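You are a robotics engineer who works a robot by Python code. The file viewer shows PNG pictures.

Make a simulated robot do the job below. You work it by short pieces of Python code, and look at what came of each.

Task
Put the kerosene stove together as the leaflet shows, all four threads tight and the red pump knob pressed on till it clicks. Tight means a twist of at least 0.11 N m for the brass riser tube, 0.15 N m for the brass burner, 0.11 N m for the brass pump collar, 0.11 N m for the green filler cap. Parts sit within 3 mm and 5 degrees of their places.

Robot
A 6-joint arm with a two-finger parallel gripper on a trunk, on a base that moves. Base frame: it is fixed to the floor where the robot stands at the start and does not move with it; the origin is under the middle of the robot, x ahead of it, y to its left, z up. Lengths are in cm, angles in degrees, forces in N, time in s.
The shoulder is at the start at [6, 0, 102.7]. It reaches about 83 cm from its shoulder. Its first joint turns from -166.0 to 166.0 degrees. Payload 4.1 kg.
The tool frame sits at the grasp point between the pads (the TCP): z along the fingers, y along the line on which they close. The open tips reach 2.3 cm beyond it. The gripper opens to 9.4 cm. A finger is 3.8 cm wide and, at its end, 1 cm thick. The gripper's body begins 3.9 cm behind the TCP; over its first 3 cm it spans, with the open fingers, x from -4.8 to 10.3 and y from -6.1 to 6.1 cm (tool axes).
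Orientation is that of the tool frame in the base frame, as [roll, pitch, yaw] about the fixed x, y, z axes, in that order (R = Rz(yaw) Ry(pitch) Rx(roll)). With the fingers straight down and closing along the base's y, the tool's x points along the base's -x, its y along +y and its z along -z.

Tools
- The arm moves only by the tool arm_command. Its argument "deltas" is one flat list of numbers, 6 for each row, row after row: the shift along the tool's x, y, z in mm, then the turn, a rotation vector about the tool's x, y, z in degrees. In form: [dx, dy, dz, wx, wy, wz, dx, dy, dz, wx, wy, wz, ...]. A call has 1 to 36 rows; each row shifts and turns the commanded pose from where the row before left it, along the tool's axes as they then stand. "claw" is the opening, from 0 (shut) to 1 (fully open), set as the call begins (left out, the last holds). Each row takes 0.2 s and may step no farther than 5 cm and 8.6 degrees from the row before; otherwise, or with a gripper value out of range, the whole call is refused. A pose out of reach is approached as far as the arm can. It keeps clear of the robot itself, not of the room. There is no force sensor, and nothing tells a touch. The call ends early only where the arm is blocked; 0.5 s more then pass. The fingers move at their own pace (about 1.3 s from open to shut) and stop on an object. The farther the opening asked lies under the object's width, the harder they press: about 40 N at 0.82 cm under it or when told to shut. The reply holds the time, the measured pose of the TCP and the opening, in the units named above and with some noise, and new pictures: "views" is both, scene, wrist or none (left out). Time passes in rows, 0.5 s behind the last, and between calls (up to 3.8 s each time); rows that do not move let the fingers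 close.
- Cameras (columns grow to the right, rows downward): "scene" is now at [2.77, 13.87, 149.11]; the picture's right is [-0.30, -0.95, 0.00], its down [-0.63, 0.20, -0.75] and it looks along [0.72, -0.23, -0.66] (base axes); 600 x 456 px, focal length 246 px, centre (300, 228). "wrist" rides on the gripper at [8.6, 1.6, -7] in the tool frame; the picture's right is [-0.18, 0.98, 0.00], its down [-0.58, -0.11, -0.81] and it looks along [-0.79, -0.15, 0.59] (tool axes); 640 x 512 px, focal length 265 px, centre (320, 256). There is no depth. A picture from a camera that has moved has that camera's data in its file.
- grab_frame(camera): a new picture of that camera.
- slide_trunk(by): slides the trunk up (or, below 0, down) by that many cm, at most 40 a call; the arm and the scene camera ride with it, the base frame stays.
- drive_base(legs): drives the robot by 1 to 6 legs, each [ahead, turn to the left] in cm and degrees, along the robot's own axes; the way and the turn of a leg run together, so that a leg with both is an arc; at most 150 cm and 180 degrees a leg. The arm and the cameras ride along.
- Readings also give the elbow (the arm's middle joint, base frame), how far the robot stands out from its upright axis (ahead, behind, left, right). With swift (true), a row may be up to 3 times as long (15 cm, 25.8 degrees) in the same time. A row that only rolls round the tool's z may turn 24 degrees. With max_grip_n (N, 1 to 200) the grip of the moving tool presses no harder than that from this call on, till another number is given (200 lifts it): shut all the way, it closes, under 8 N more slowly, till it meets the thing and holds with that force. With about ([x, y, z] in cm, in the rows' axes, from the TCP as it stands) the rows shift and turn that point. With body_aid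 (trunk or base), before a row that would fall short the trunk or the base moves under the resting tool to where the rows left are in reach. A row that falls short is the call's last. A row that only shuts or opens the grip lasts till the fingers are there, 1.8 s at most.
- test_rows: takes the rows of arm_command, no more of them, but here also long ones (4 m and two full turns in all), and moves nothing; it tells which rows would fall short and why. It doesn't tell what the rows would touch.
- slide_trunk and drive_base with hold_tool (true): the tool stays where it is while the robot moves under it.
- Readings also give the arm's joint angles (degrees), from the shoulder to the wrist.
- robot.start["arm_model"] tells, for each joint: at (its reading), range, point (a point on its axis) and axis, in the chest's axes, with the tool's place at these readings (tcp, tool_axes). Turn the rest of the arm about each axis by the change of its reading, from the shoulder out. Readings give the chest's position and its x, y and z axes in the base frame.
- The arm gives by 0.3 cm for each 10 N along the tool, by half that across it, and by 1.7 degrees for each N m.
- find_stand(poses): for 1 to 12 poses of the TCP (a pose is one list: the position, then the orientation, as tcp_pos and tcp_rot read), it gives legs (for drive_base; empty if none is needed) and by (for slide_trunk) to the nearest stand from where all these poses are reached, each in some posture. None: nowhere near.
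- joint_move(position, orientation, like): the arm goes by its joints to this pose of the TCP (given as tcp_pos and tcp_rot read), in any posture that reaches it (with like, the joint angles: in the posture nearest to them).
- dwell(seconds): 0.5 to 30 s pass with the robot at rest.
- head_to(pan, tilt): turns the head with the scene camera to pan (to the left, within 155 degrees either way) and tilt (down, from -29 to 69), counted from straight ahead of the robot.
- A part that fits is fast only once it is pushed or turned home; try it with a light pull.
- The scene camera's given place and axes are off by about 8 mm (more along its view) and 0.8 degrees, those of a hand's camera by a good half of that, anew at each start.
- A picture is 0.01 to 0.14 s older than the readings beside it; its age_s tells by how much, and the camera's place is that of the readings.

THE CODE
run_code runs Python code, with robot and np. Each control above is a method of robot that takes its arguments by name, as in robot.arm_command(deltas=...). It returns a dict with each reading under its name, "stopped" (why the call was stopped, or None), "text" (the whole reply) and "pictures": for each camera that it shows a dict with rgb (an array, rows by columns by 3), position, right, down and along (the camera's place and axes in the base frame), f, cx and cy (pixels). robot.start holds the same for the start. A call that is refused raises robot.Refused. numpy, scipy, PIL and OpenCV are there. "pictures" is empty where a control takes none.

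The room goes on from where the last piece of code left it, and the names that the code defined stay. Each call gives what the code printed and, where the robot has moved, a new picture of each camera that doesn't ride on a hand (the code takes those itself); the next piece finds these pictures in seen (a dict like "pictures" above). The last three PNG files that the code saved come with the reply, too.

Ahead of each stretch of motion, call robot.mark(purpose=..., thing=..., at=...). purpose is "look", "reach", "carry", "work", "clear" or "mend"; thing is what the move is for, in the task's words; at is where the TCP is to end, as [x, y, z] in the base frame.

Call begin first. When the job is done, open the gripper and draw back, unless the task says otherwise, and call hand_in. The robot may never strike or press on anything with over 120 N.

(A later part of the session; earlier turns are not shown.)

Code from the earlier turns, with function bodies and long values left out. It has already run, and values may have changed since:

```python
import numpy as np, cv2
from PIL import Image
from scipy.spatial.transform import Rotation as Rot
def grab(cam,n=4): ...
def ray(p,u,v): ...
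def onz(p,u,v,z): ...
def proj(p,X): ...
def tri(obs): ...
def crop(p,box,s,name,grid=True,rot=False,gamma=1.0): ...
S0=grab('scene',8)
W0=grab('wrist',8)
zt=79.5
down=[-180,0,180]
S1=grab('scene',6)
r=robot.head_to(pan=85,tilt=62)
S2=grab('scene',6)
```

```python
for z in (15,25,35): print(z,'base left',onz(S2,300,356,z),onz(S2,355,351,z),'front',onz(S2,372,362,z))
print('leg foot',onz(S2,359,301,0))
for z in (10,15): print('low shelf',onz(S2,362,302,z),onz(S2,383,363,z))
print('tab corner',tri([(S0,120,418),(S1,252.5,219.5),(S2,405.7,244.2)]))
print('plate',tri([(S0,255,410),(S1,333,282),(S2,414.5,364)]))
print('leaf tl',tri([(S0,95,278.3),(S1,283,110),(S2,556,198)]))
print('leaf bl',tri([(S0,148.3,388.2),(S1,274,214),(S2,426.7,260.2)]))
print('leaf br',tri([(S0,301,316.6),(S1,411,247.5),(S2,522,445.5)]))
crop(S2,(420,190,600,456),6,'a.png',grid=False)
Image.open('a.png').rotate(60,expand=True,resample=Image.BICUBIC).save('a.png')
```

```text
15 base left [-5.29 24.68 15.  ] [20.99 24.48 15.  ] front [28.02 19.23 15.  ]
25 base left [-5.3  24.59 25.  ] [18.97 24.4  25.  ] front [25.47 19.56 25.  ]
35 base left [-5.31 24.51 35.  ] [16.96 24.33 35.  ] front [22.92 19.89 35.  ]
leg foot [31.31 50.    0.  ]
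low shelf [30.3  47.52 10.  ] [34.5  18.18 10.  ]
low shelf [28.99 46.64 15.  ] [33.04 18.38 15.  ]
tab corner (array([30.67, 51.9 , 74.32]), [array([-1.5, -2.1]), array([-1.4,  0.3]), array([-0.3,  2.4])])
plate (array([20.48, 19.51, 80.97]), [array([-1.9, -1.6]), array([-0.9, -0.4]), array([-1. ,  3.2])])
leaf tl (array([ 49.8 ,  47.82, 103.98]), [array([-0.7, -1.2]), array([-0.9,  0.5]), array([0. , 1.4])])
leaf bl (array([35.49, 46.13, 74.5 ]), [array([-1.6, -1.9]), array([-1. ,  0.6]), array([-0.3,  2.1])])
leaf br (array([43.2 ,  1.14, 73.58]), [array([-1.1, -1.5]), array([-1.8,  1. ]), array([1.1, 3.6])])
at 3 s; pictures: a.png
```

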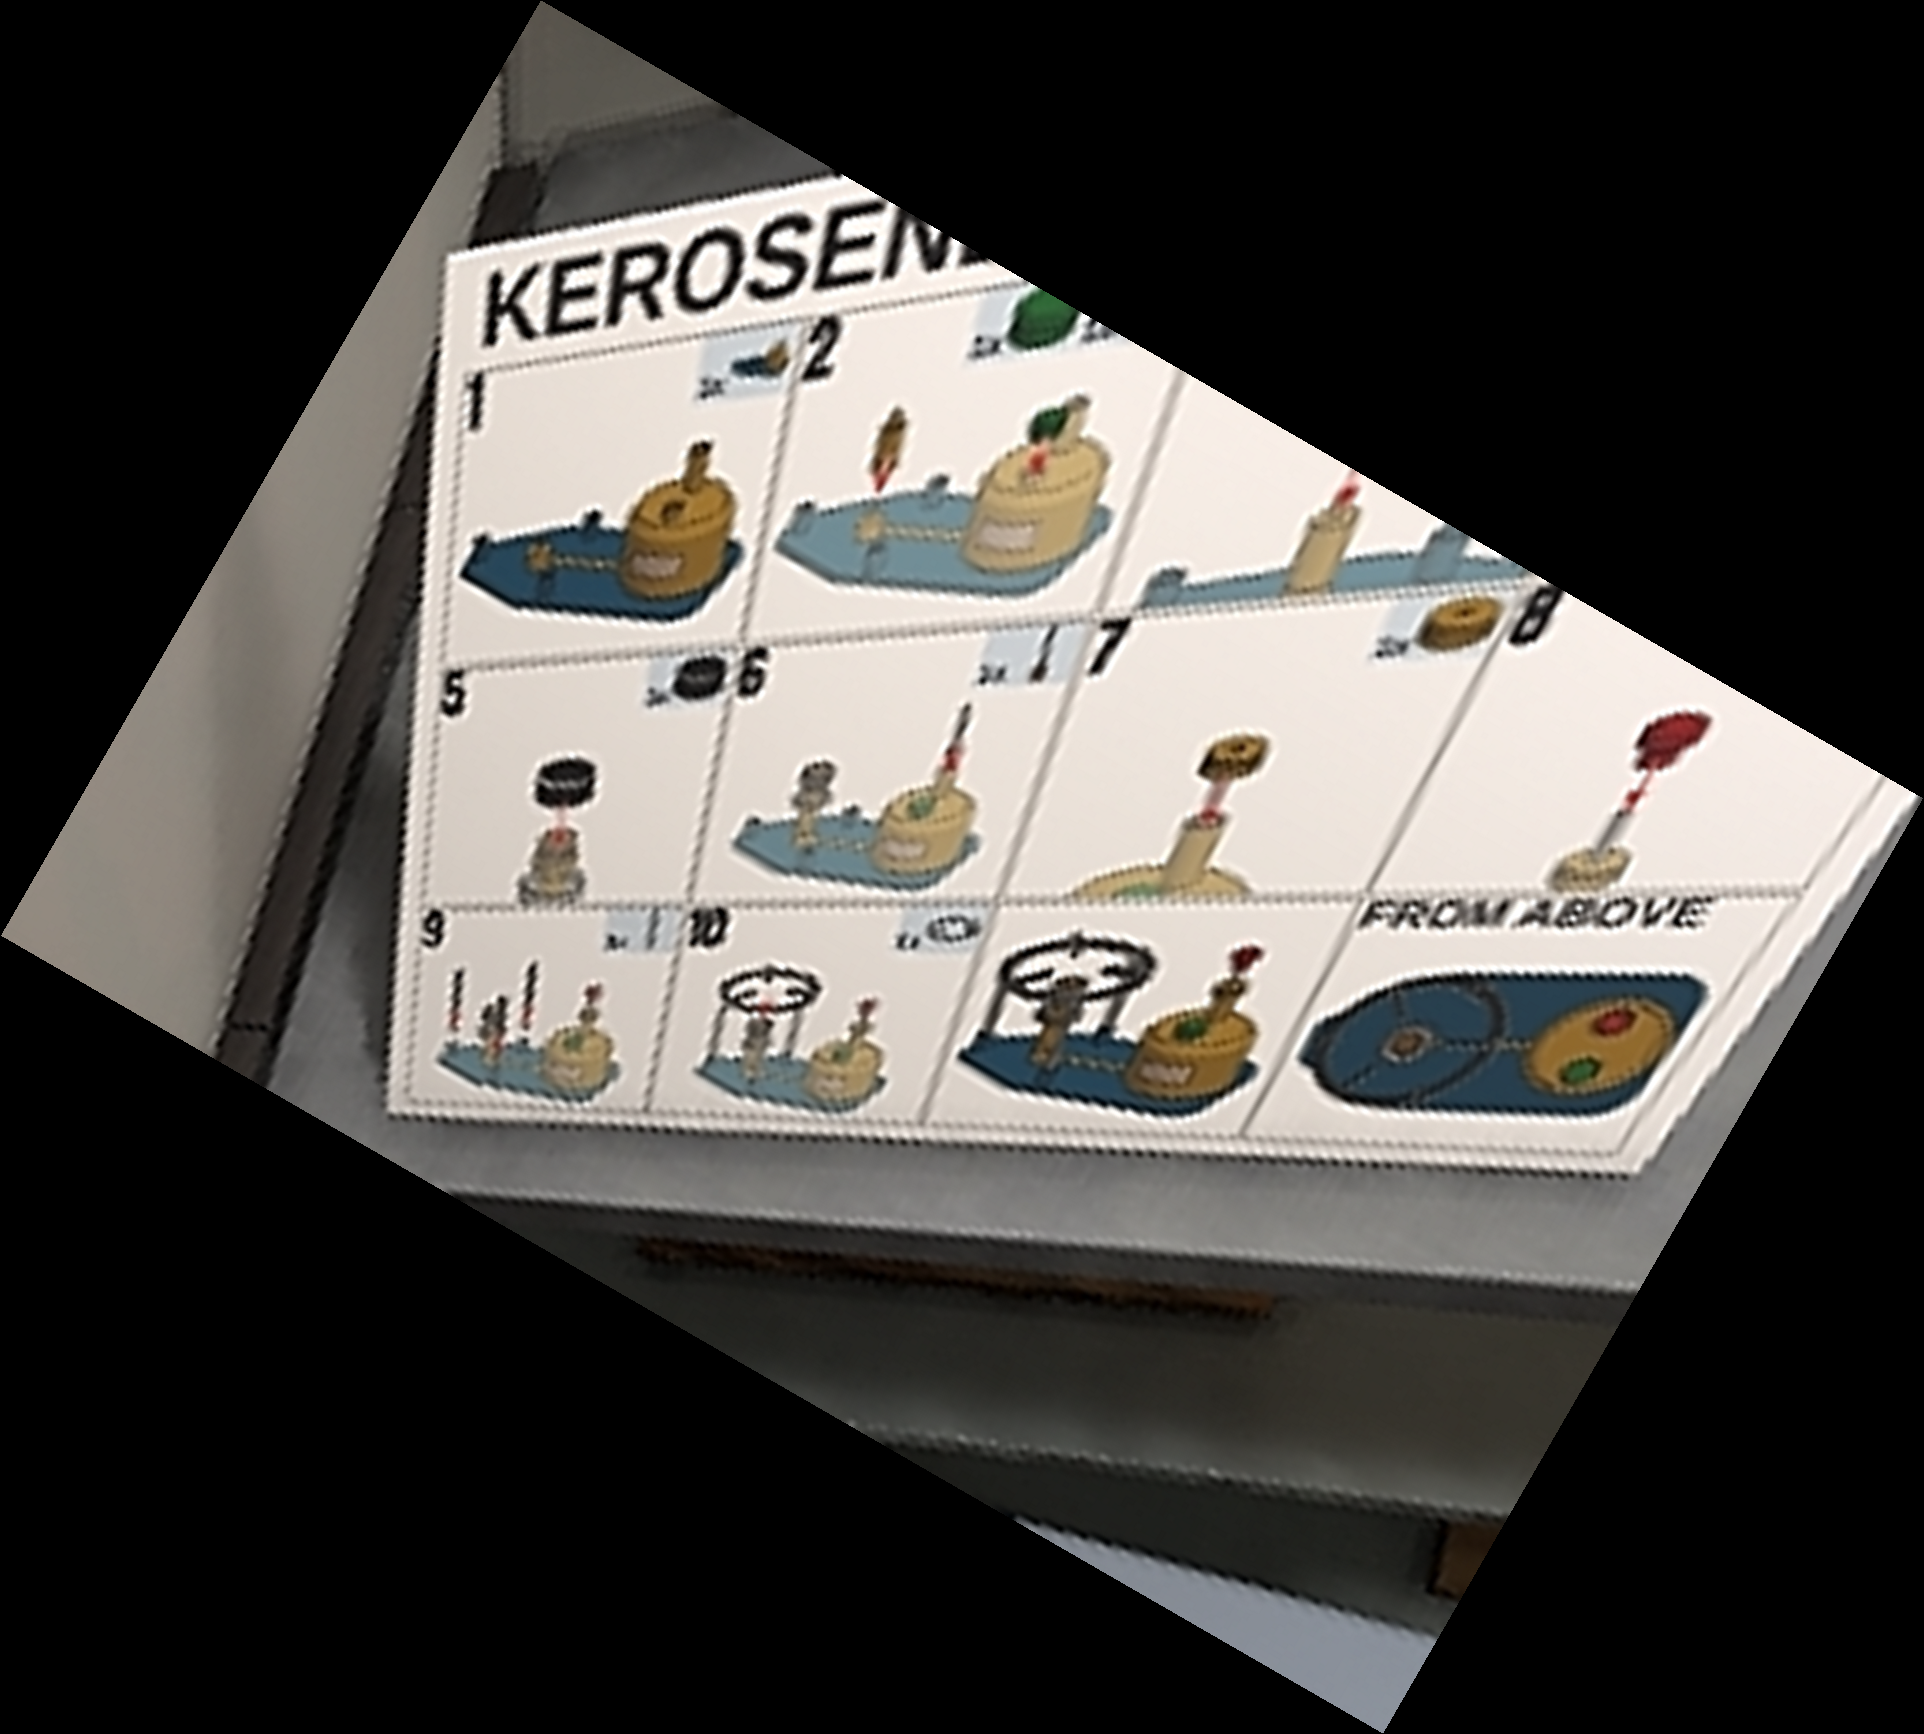

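```python
crop(S2,(220,320,440,456),6,'a.png',gamma=0.45)
crop(S1,(440,100,600,300),6,'b.png')
crop(S0,(280,170,450,310),8,'c.png')
```

```text
at 3 s; pictures: a.png, b.png, c.png
```

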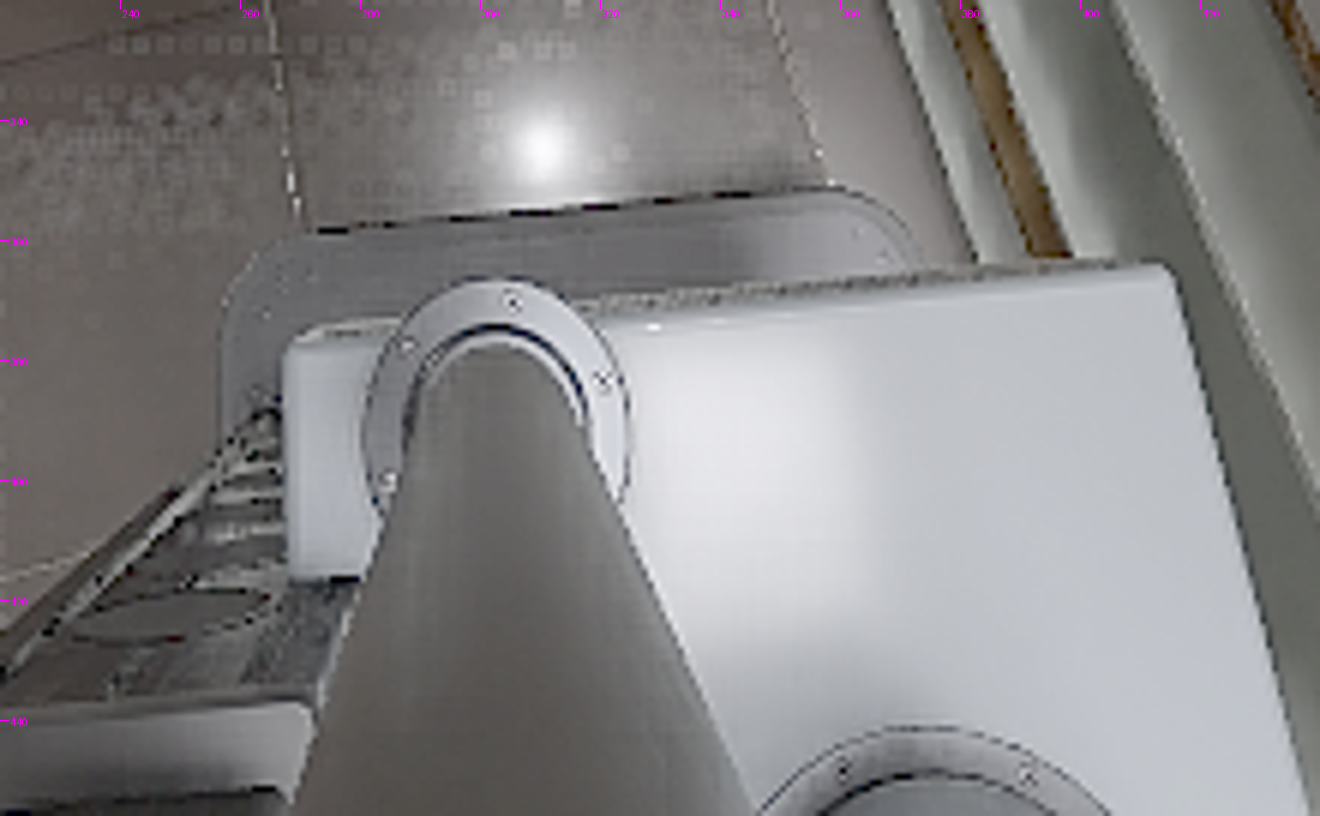

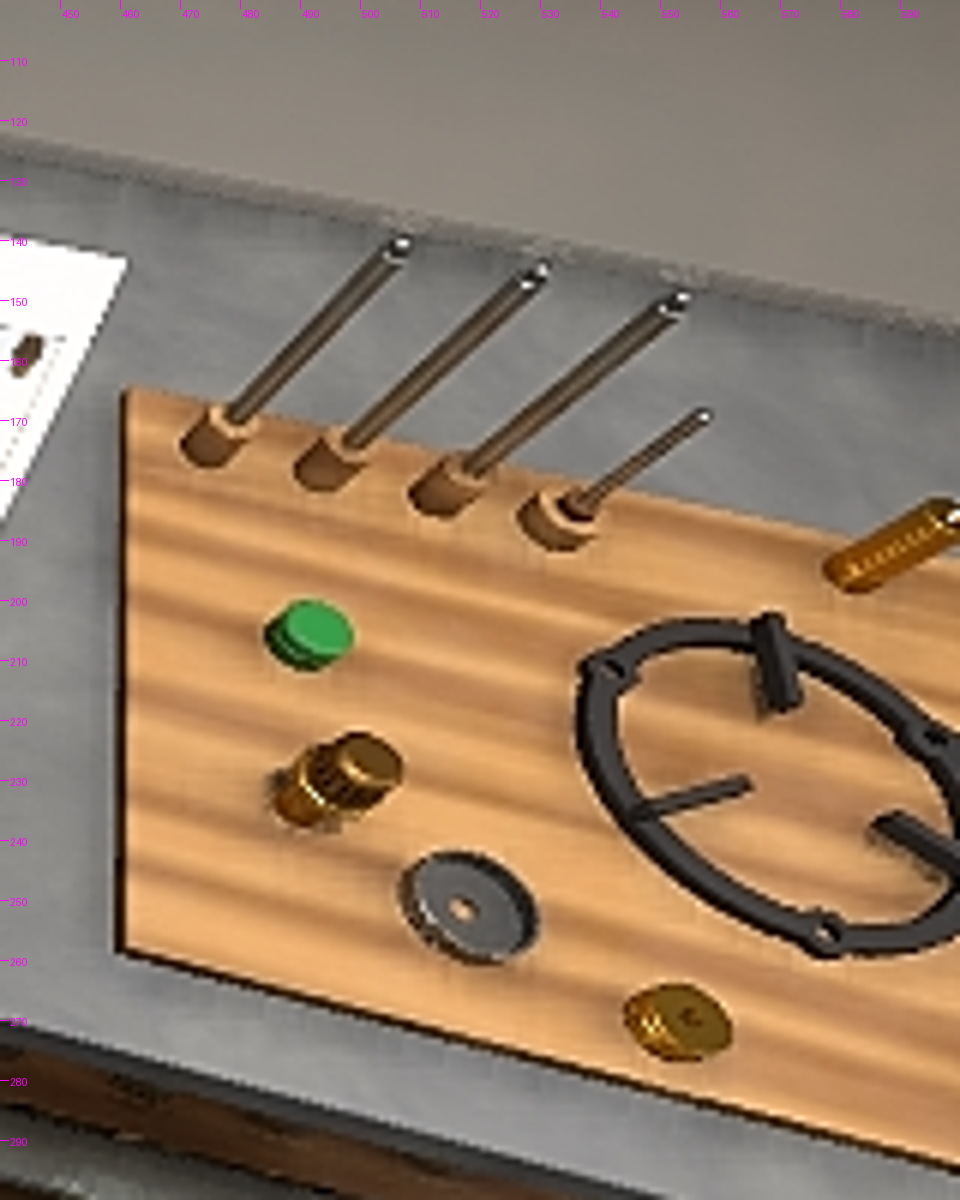

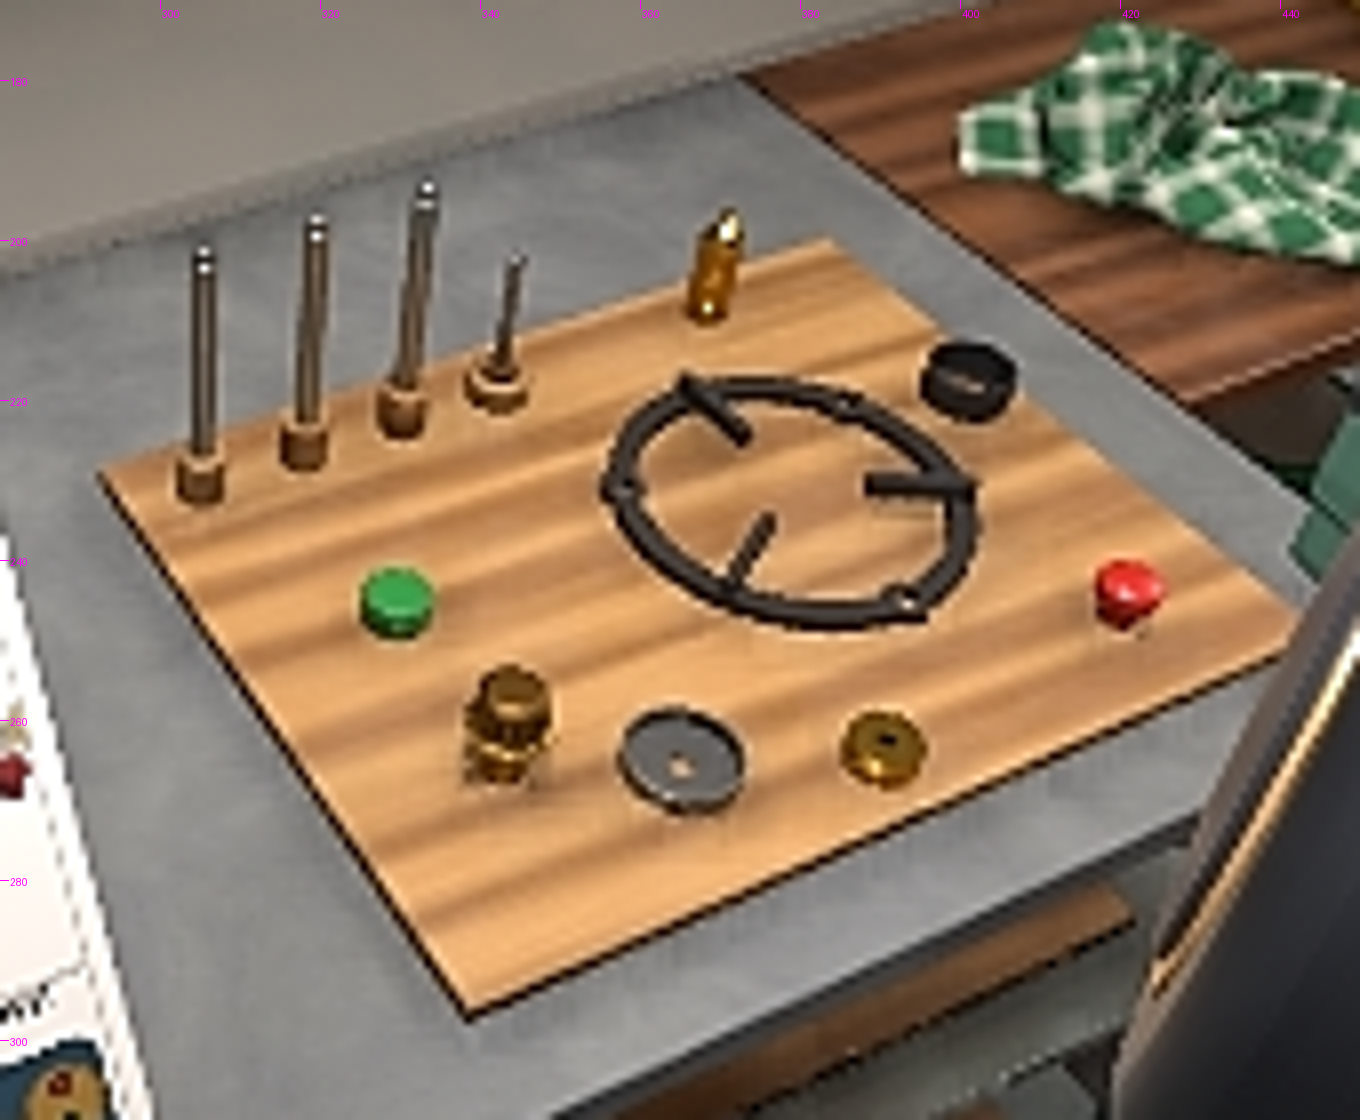

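```python
from scipy.optimize import least_squares
def camR(p):
    R=np.stack([p['right'],p['down'],p['along']],1).astype(float)
    U,_,Vt=np.linalg.svd(R); return U@Vt
def corr(p,c):
    R=camR(p); q=dict(p)
    q['position']=np.array(p['position'])+R@c[3:6]
    R2=R@Rot.from_rotvec(np.radians(c[:3])).as_matrix()
    q['right'],q['down'],q['along']=R2.T
    return q
PICS={'S0':S0,'S1':S1,'S2':S2,'W0':W0}
def s0(x,y): return ('S0',280+x/8,170+y/8)
def s1(x,y): return ('S1',440+x/6,100+y/6)
def w0(x,y): return ('W0',190+x/5,90+y/5)
OBS={'b_nl':[s0(470,1014),s1(123,947),w0(1360,84)],
'b_fr':[s0(828,238),w0(461,937)],
'b_fl':[s0(100,472),s1(128,387)],
'green':[s0(397,592),s1(316,628),w0(1122,622)],
'red':[s0(1128,584),w0(308,568)],
'collar':[s0(886,741),s1(691,1017),w0(671,401)],
'dish':[s0(681,766),s1(464,910),w0(912,391)],
'rod':[s0(516,260),s1(704,415),w0(888,960)],
'burner':[s0(513,690),s1(369,762),w0(1140,502)],
'g1':[s0(905,600),s1(824,930),w0(553,571)],
'g2':[s0(622,488),s1(610,670),w0(801,718)],
'g3':[s0(848,404),s1(934,739),w0(523,786)],
'leg1':[s0(204,252),s1(401,243)],'leg2':[s0(317,221),s1(541,270)],'leg3':[s0(428,186),s1(682,297)],
'pumptube':[('S0',80+985/6,200+72/6),('W0',480+437/5,30+1256/5),('S1',426.3,117)],
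'leaf_br':[('S0',301,316.6),('S1',411,247.5),('S2',522,445.5),('W0',568,64.6)],
'leaf_bl':[('S0',148.3,388.2),('S1',274,214),('S2',426.7,260.2)],
'leaf_tl':[('S0',95,278.3),('S1',283,110),('S2',556,198)],
'leaf_tr':[('S0',276.8,221.8),('S1',461.2,143)],
'tab_fl':[('S0',120,418),('S1',252.5,219.5),('S2',405.7,244.2)],
'plate':[('S0',255,410),('S1',333,282),('S2',414.5,364)],
'sock':[('S0',80+772/6,200+240/6),('W0',480+635/5,30+1027/5)]}
def ba(OBS,same=()):
    names=list(OBS); X0=np.array([tri([(PICS[a],u,v) for a,u,v in OBS[n]])[0] for n in names])
    def res(x):
        cs={'S':x[:6],'W':x[6:12]}; X=x[12:].reshape(-1,3)
        P={k:corr(p,cs[k[0]]) for k,p in PICS.items()}
        r=[]
        for n,Xi in zip(names,X):
            for a,u,v in OBS[n]: r+=list((proj(P[a],Xi)-[u,v])/0.4)
        r+=list(x[:3]/0.6)+list(x[3:6]/[0.6,0.6,1.0])+list(x[6:9]/0.35)+list(x[9:12]/[0.3,0.3,0.5])
        for a,b,dz,s in same: r.append((X[names.index(a),2]-X[names.index(b),2]-dz)/s)
        return np.array(r)
    s=least_squares(res,np.r_[np.zeros(12),X0.ravel()],loss='soft_l1')
    return s.x[:6],s.x[6:12],dict(zip(names,s.x[12:].reshape(-1,3))),s
same=[('b_nl','b_fr',0,.1),('b_nl','b_fl',0,.1),('g1','g2',0,.1),('g1','g3',0,.1),('leaf_br','leaf_bl',0,.1),('leaf_tl','leaf_tr',0,.1),('tab_fl','leaf_bl',-0.1,.2),('b_nl','leaf_br',0.5,.3),('leg1','leg2',0,.1),('leg1','leg3',0,.1),('dish','b_nl',0.15,.2)]
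cS,cW,PT,s=ba(OBS,same)
print(cS,cW,np.sqrt(np.mean(s.fun**2)))
th=np.radians(8); nv=np.array([np.cos(th),np.sin(th),0]); tv=np.array([-np.sin(th),np.cos(th),0])
for k,v in PT.items(): print(k,v,'n,t=',round(v@nv,1),round(v@tv,1))
q=corr(S2,cS)
for z in (15,20,25,30): print(z,'rear',onz(q,256.5,380,z),'left',onz(q,310,355.3,z),'front',onz(q,374,365,z))
print('leg foot',onz(q,359,301,0)@nv,[ (z,onz(q,383,363,z)@nv) for z in (5,10,15,20)])
```

```text
[-0.64 -0.55 -0.51 -0.47  0.52  0.47] [-0.13  0.08  0.24 -0.16  0.29 -0.34] 0.6036593630116611
b_nl [ 42.08 -10.53  78.75] n,t= 40.2 -16.3
b_fr [ 85.45 -53.02  78.75] n,t= 77.2 -64.4
b_fl [77.68 -4.95 78.75] n,t= 76.2 -15.7
green [ 63.53 -15.93  80.15] n,t= 60.7 -24.6
red [ 53.22 -49.41  80.88] n,t= 45.8 -56.3
collar [ 48.48 -33.4   80.34] n,t= 43.4 -39.8
dish [ 50.63 -24.58  79.08] n,t= 46.7 -31.4
rod [ 77.4  -27.53  87.95] n,t= 72.8 -38.0
burner [ 53.38 -17.    83.76] n,t= 50.5 -24.3
g1 [ 56.74 -39.94  79.29] n,t= 50.6 -47.4
g2 [ 68.21 -30.41  79.28] n,t= 63.3 -39.6
g3 [ 70.76 -45.16  79.32] n,t= 63.8 -54.6
leg1 [74.63 -9.49 94.06] n,t= 72.6 -19.8
leg2 [ 75.55 -15.54  94.06] n,t= 72.7 -25.9
leg3 [ 76.58 -21.58  94.06] n,t= 72.8 -32.0
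pumptube [75.41 13.38 93.54] n,t= 76.5 2.8
leaf_br [39.17  3.   78.21] n,t= 39.2 -2.5
leaf_bl [31.92 44.78 78.2 ] n,t= 37.8 39.9
leaf_tl [ 46.65  47.29 104.67] n,t= 52.8 40.3
leaf_tr [ 53.95   5.7  104.66] n,t= 54.2 -1.9
tab_fl [27.33 50.12 78.1 ] n,t= 34.0 45.8
plate [18.44 19.75 84.09] n,t= 21.0 17.0
sock [77.38 28.42 81.76] n,t= 80.6 17.4
15 rear [-26.82  14.96  15.  ] left [-1.76 23.01 15.  ] front [27.36 16.8  15.  ]
20 rear [-26.02  15.29  20.  ] left [-1.92 23.02 20.  ] front [26.09 17.05 20.  ]
25 rear [-25.22  15.61  25.  ] left [-2.08 23.03 25.  ] front [24.82 17.3  25.  ]
30 rear [-24.42  15.93  30.  ] left [-2.24 23.05 30.  ] front [23.54 17.55 30.  ]
leg foot 35.91262090738746 [(5, np.float64(36.579053256434435)), (10, np.float64(35.18514400872655)), (15, np.float64(33.791234761018664)), (20, np.float64(32.39732551331078))]
at 3 s; pictures: none, as the robot has not moved
```

```python
robot.mark(purpose='look',thing='floor to the right',at=[27.5,-30.5,114.3])
r=robot.head_to(pan=-75,tilt=55)
S3=grab('scene',4)
from PIL import ImageDraw
im=Image.fromarray((255*(S3['rgb']/255.)**0.55).astype(np.uint8)).resize((1200,912),Image.BICUBIC); d=ImageDraw.Draw(im)
th=np.radians(9); nv=np.array([np.cos(th),np.sin(th),0]); tv=np.array([-np.sin(th),np.cos(th),0])
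def NT(n,t,z): return n*nv+t*tv+np.array([0,0,z])
def nt(X): X=np.array(X); return np.array([X@nv,X@tv,X[2]])
q=corr(S3,cS)
pts=[tuple(2*proj(q,NT(3+32*np.cos(a),-30+32*np.sin(a),0))) for a in np.linspace(0,2*np.pi,60)]
d.line(pts,fill=(255,0,0)); im.save('a.png')
# kinematics
AM=robot.start['arm_model']
def fk(q,links=False):
    T=np.eye(4); pts=[]
    for i in range(7):
        pts.append((T@np.r_[AM['point'][i],1])[:3])
        a=np.array(AM['axis'][i],float)
        if np.linalg.norm(a)==0: continue
        a/=np.linalg.norm(a)
        R=Rot.from_rotvec(a*np.radians(q[i]-AM['at'][i])).as_matrix(); p=np.array(AM['point'][i])
        M=np.eye(4); M[:3,:3]=R; M[:3,3]=p-R@p; T=T@M
    P=(T@np.r_[AM['tcp'],1])[:3]; R=T[:3,:3]@Rot.from_matrix(np.array(AM['tool_axes']).T).as_matrix()
    return (P,R,np.array(pts)) if links else (P,R)
for e in (2,8,12.7,20,30,40,50):
    P,R,L=fk([0,60,0,e,0,0,0],True); print(e,np.linalg.norm(L[5]-L[1]))
```

```text
2 65.0195640609698
8 65.25015911893699
12.7 65.30606608340688
20 65.17543415599168
30 64.56820216884172
40 63.470300369732286
50 61.890123374859215
at 6 s; pictures: scene, a.png
```

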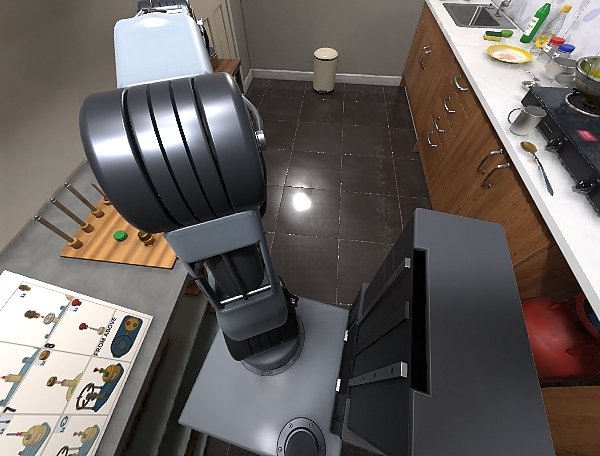

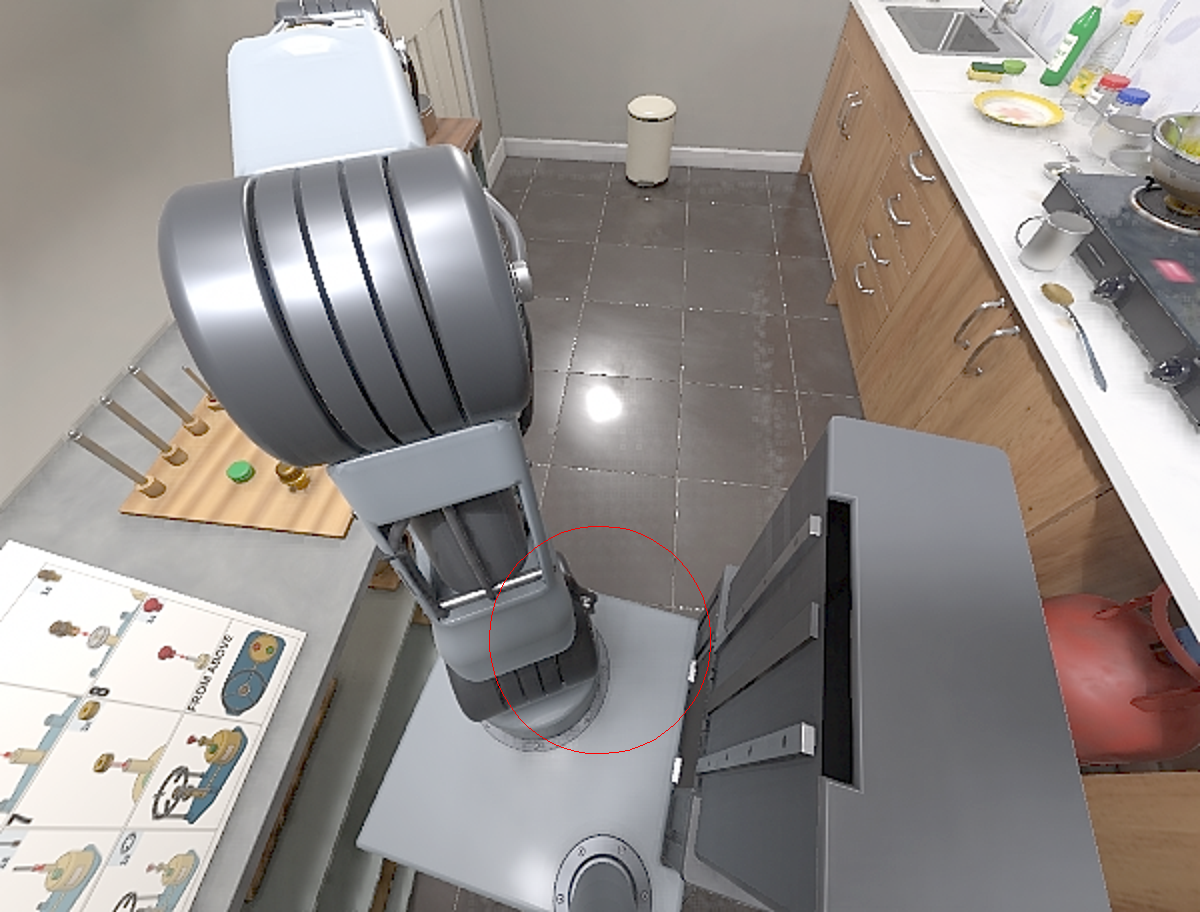

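```python
robot.mark(purpose='reach',thing='brass riser tube',at=[80,-41,84])
r=robot.drive_base(legs=[[1.5,-81],[27.5,0],[3,90]]); print(r['text'])
bx,by,bh=r['robot x, y, heading']; print(nt([bx,by,0]),bh)
r=robot.head_to(pan=-10,tilt=50)
S4=grab('scene',6); W1=grab('wrist',6); R1=r
crop(S4,(0,0,600,456),2,'a.png',gamma=0.7); crop(W1,(0,0,640,512),2,'b.png')
```

```text
time_s: 17.4
tcp_pos: [7.06, -69.71, 114.43]
tcp_rot: [180.0, 0.0, 138.4]
opening: 9.42
joint angles: [54.7, -0.4, 0.0, 99.6, 0.0, 80.8, -54.7]
elbow: [10.58, -36.0, 133.92]
trunk travel left (down, up): [-45.7, 13.3]
robot x, y, heading: [6.66, -28.74, -41.6]
stands out: [32.7, 26.2, 26.8, 36.5]
chest position: [6.75, -28.59, 102.82]
chest axes: [[0.7475, -0.6643, 0.0], [0.6643, 0.7475, 0.0], [0.0, 0.0, 1.0]]
head pan, tilt: [-75.0, 55.0]
stopped in leg 3: the robot was blocked (the scanner: something stands in the base's way); the commanded pose is now the measured one
[  2.08 -29.43   0.  ] -41.6
at 19 s; pictures: scene, a.png, b.png
```

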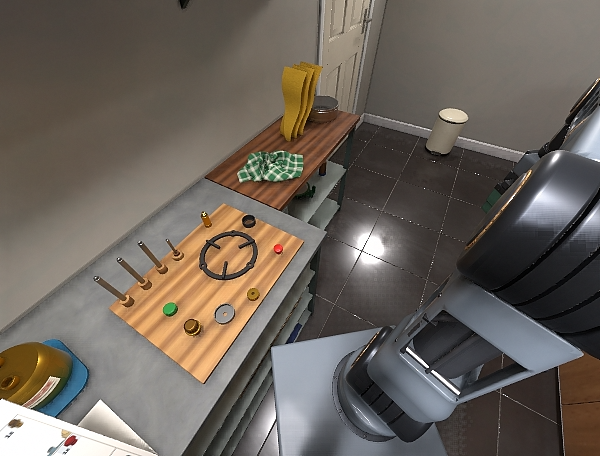

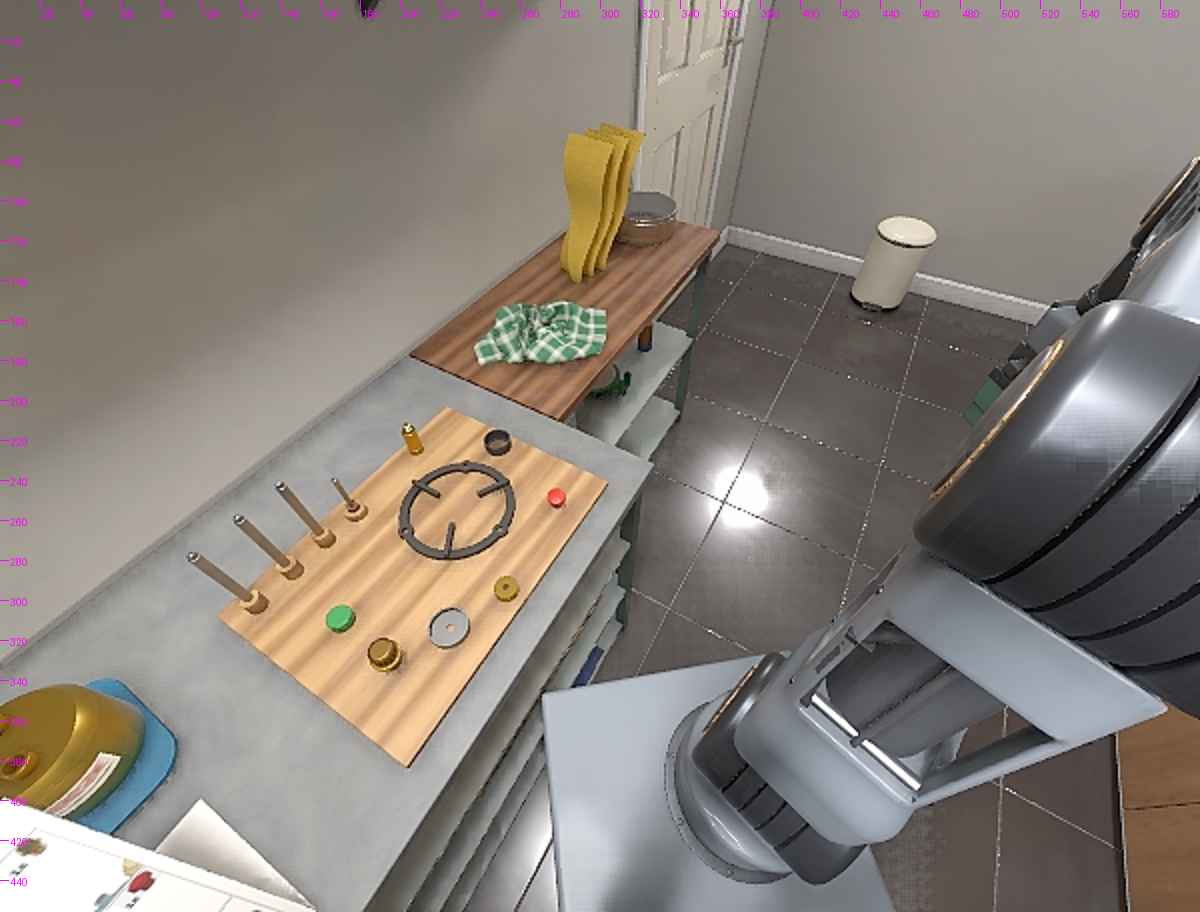

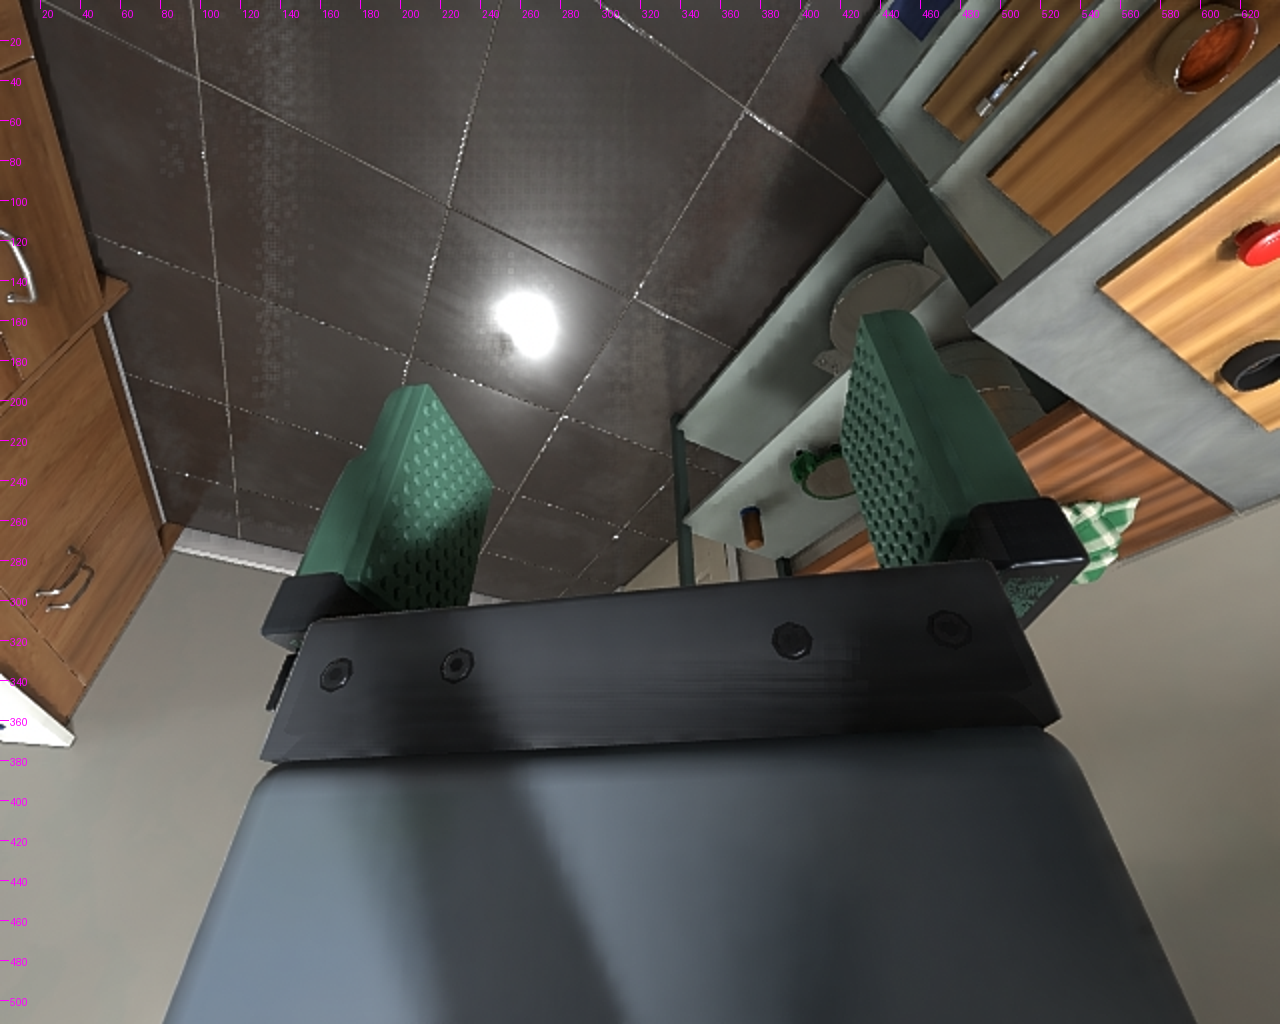

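```python
crop(S4,(80,190,340,400),6,'a.png')
crop(W1,(400,0,640,270),5,'b.png',gamma=0.7)
print({k:W1[k] for k in ['position','right','down','along']}); print(R1['text'])
```

```text
{'position': array([  1.79, -62.39, 121.42]), 'right': array([0.79, 0.61, 0.  ]), 'down': array([ 0.36, -0.47,  0.81]), 'along': array([ 0.49, -0.64, -0.59])}
time_s: 19.2
tcp_pos: [7.07, -69.71, 114.43]
tcp_rot: [180.0, 0.0, 138.4]
opening: 9.42
joint angles: [54.7, -0.4, 0.0, 99.6, 0.0, 80.8, -54.7]
elbow: [10.58, -36.0, 133.92]
trunk travel left (down, up): [-45.7, 13.3]
robot x, y, heading: [6.66, -28.74, -41.6]
stands out: [32.7, 26.2, 27.6, 36.5]
chest position: [6.75, -28.59, 102.82]
chest axes: [[0.7476, -0.6642, 0.0], [0.6642, 0.7476, 0.0], [0.0, 0.0, 1.0]]
head pan, tilt: [-10.0, 50.0]
at 19 s; pictures: a.png, b.png
```

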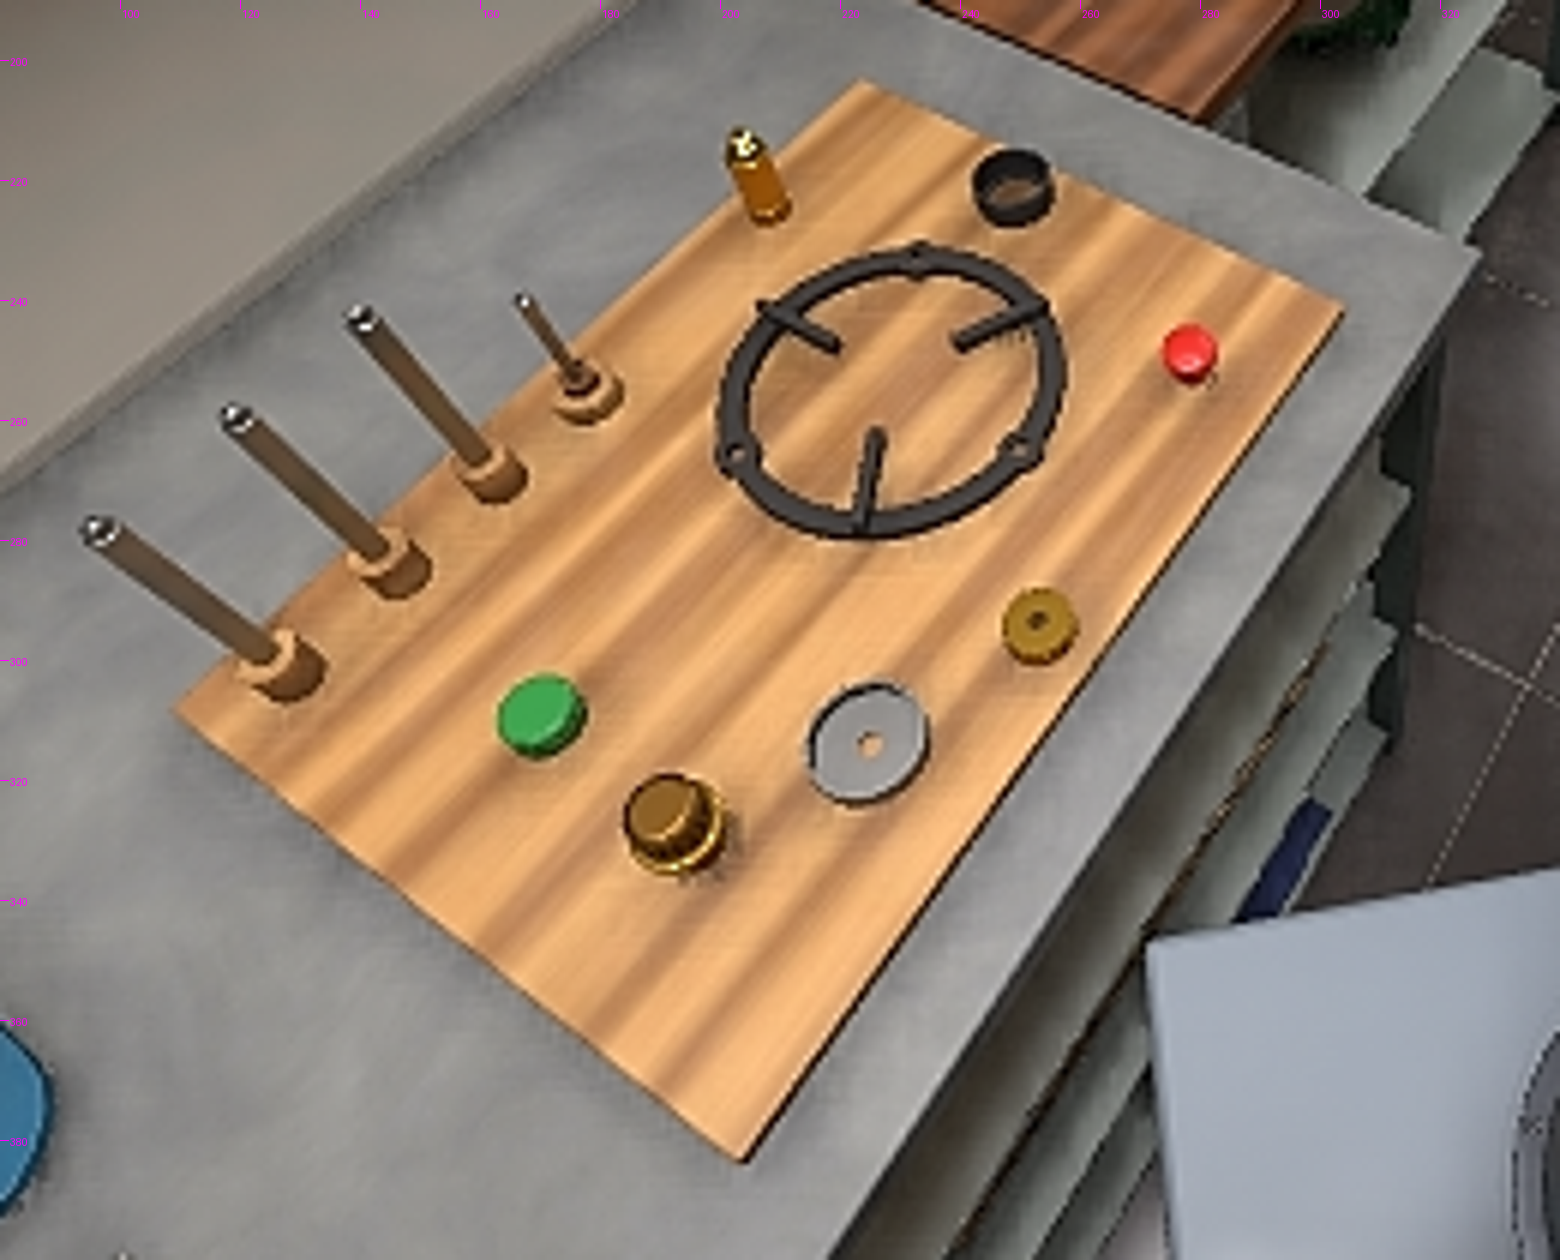

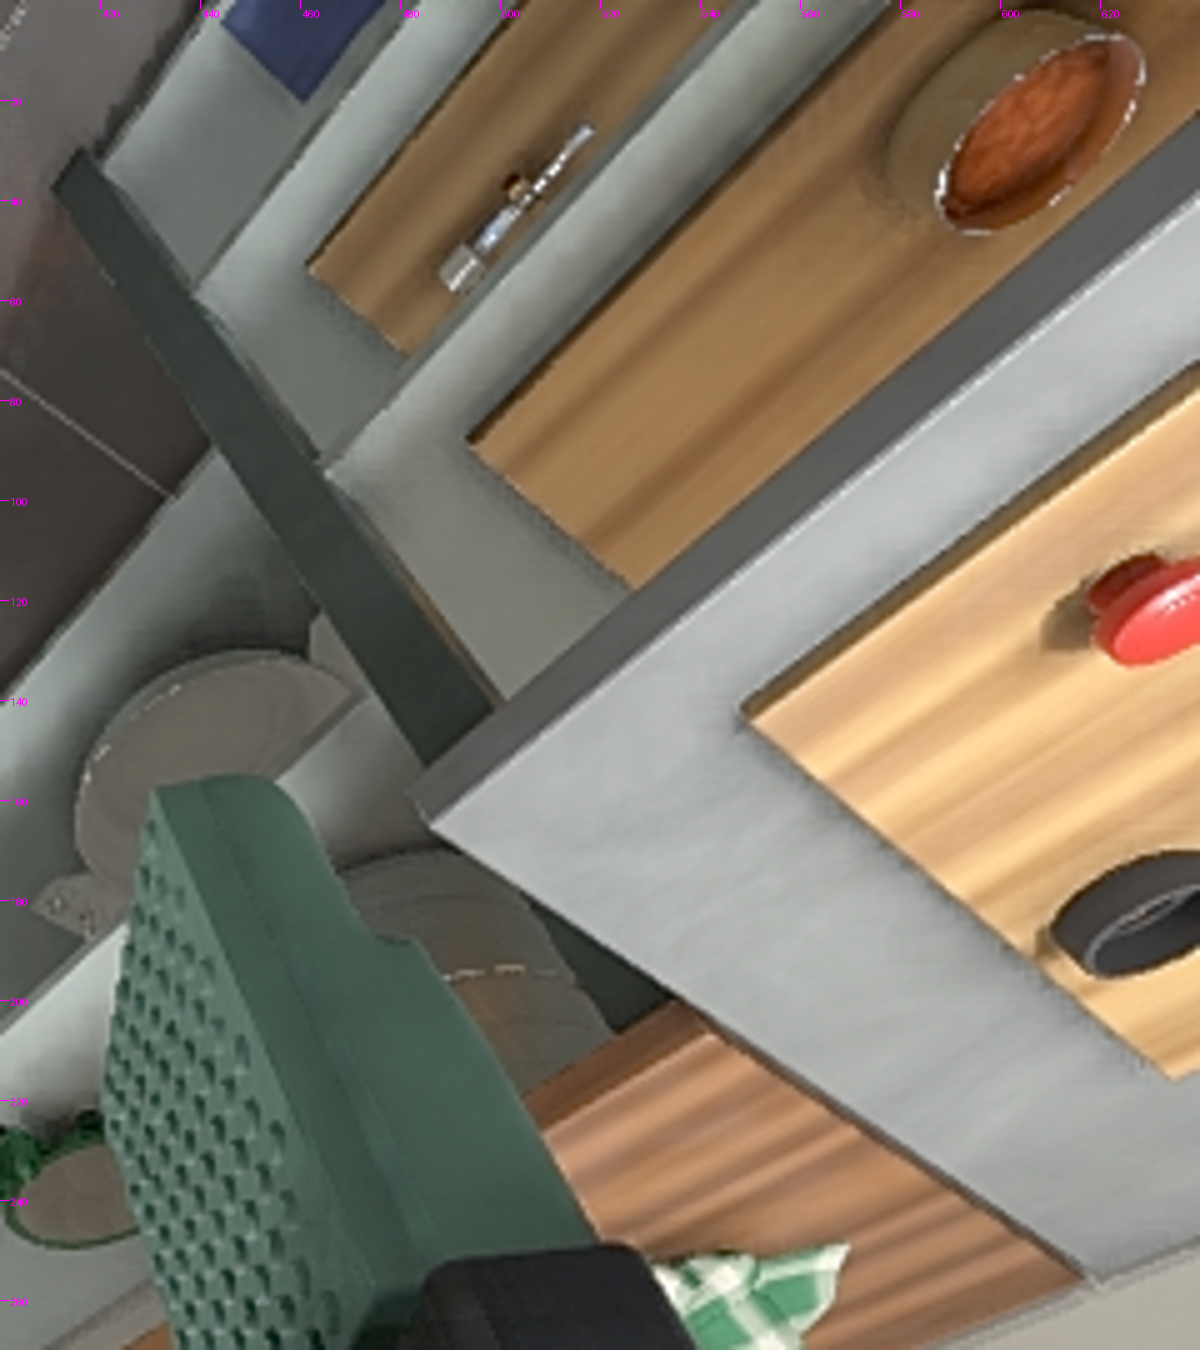

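```python
PICS['S4']=S4; PICS['W1']=W1
def s4(x,y): return ('S4',80+x/6,190+y/6)
def w1(x,y): return ('W1',400+x/5,y/5)
for k,o in {'b_nl':s4(742,1158),'b_fr':s4(863,79),'b_fl':s4(174,711),'green':s4(538,712),'red':s4(1189,348),'collar':s4(1038,621),'dish':s4(869,744),'rod':s4(523,299),'burner':s4(662,808),
 'g1':s4(1018,448),'g2':s4(736,453),'g3':s4(919,254),'leg1':s4(92,526),'leg2':s4(232,412),'leg3':s4(358,316)}.items(): OBS[k].append(o)
OBS['b_fr'].append(w1(1172,1080))
OBS['b_nr']=[s4(1342,304),w1(748,722),w0(77,493)]
OBS['tab_fr']=[s4(1483,251),w1(430,827)]
OBS['ring']=[s4(1013,178),s0(968,369),w0(386,812)]
OBS['riser']=[s4(740,136),s0(730,214),w0(616,976)]
OBS['sh3']=[s4(1410,490),w1(327,477),w0(85,143)]
OBS['sh2']=[s4(1393,631),w1(198,299)]
OBS['sh1']=[s4(1383,738),w1(104,172)]
same+=[('b_nr','b_nl',0,.1),('tab_fr','tab_fl',0,.1)]
cS,cW,PT,s=ba(OBS,same)
print(cS,cW,np.sqrt(np.mean(s.fun**2)))
for k,v in PT.items(): print(k,v,nt(v))
print('foot',nt(onz(corr(W1,cW),400+52/5,188/5,0)),nt(onz(corr(W1,cW),400+78/5,149/5,0)),nt(onz(corr(S2,cS),359,301,0)))
q=corr(S2,cS)
for z in (15,20,25,30): print(z,'rear',onz(q,256.5,380,z),'left',onz(q,310,355.3,z),'front',onz(q,374,365,z))
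```

```text
[-0.63 -0.56 -0.49 -0.44  0.52  0.45] [ 0.16  0.16 -0.01  0.05  0.67 -0.52] 0.6507665799793542
b_nl [ 41.81 -10.43  79.18] [ 39.66 -16.84  79.18]
b_fr [ 84.76 -52.41  79.26] [ 75.52 -65.03  79.26]
b_fl [77.21 -4.84 79.18] [ 75.51 -16.85  79.18]
green [ 63.05 -15.7   80.6 ] [ 59.82 -25.37  80.6 ]
red [ 52.96 -49.05  81.38] [ 44.64 -56.73  81.38]
collar [ 48.28 -33.17  80.68] [ 42.5  -40.31  80.68]
dish [ 50.41 -24.37  79.46] [ 45.98 -31.96  79.46]
rod [ 76.86 -27.22  88.36] [ 71.66 -38.91  88.36]
burner [ 53.02 -16.8   84.17] [ 49.74 -24.88  84.17]
g1 [ 56.43 -39.57  79.74] [ 49.54 -47.91  79.74]
g2 [ 67.75 -30.07  79.74] [ 62.21 -40.29  79.74]
g3 [ 70.36 -44.78  79.76] [ 62.48 -55.24  79.76]
leg1 [74.08 -9.3  94.48] [ 71.72 -20.78  94.48]
leg2 [ 75.03 -15.33  94.46] [ 71.71 -26.88  94.46]
leg3 [ 75.8  -21.25  94.49] [ 71.54 -32.84  94.49]
pumptube [74.86 13.39 93.86] [76.03  1.51 93.86]
leaf_br [38.89  3.1  78.59] [38.9  -3.02 78.59]
leaf_bl [31.78 44.65 78.55] [38.37 39.12 78.55]
leaf_tl [ 46.61  47.24 104.73] [ 53.42  39.37 104.73]
leaf_tr [ 53.89   5.68 104.72] [ 54.11  -2.82 104.72]
tab_fl [27.28 50.05 78.25] [34.78 45.16 78.25]
plate [18.43 19.74 84.15] [21.29 16.61 84.15]
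sock [76.69 28.36 82.05] [80.18 16.01 82.05]
b_nr [ 49.36 -57.91  79.11] [ 39.69 -64.92  79.11]
tab_fr [ 45.74 -66.86  78.22] [ 34.72 -73.19  78.22]
ring [ 69.63 -51.66  81.04] [ 60.7  -61.92  81.04]
riser [ 79.9  -41.68  86.05] [ 72.39 -53.66  86.05]
sh3 [ 46.93 -63.17  53.34] [ 36.47 -69.73  53.34]
sh2 [ 47.5 -63.1  28.9] [ 37.04 -69.75  28.9 ]
sh1 [ 47.62 -63.1    4.12] [ 37.16 -69.78   4.12]
foot [ 36.13 -72.59   0.  ] [ 36.15 -70.02   0.  ] [36.68 43.28  0.  ]
15 rear [-26.83  14.97  15.  ] left [-1.77 23.02 15.  ] front [27.36 16.8  15.  ]
20 rear [-26.03  15.29  20.  ] left [-1.92 23.03 20.  ] front [26.09 17.05 20.  ]
25 rear [-25.22  15.61  25.  ] left [-2.08 23.04 25.  ] front [24.82 17.3  25.  ]
30 rear [-24.42  15.93  30.  ] left [-2.24 23.05 30.  ] front [23.54 17.55 30.  ]
at 19 s; pictures: none, as the robot has not moved
```

```python
robot.mark(purpose='reach',thing='brass riser tube',at=[80,-41.7,84])
r=robot.drive_base(legs=[[-2.5,0],[-1,50.6],[9.6,0]]); print(r['text'])
bx,by,bh=r['robot x, y, heading']; print(nt([bx,by,0]),bh)
S5=grab('scene',6); W2=grab('wrist',6); R2=r
crop(S5,(0,0,600,456),2,'a.png',gamma=0.7); crop(W2,(0,0,640,512),2,'b.png')
```

```text
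time_s: 23.2
tcp_pos: [44.89, -51.16, 114.38]
tcp_rot: [179.9, 0.0, -171.5]
opening: 9.42
joint angles: [54.7, -0.4, 0.0, 99.6, 0.0, 80.7, -54.7]
elbow: [21.87, -26.86, 134.22]
trunk travel left (down, up): [-45.7, 13.3]
robot x, y, heading: [13.46, -25.46, 8.4]
stands out: [32.7, 26.0, 27.6, 36.5]
chest position: [13.31, -25.03, 102.71]
chest axes: [[0.9892, 0.1464, -0.0003], [-0.1464, 0.9892, 0.0], [0.0003, 0.0, 1.0]]
head pan, tilt: [-10.0, 50.0]
[  9.31 -27.25   0.  ] 8.4
at 23 s; pictures: scene, a.png, b.png
```

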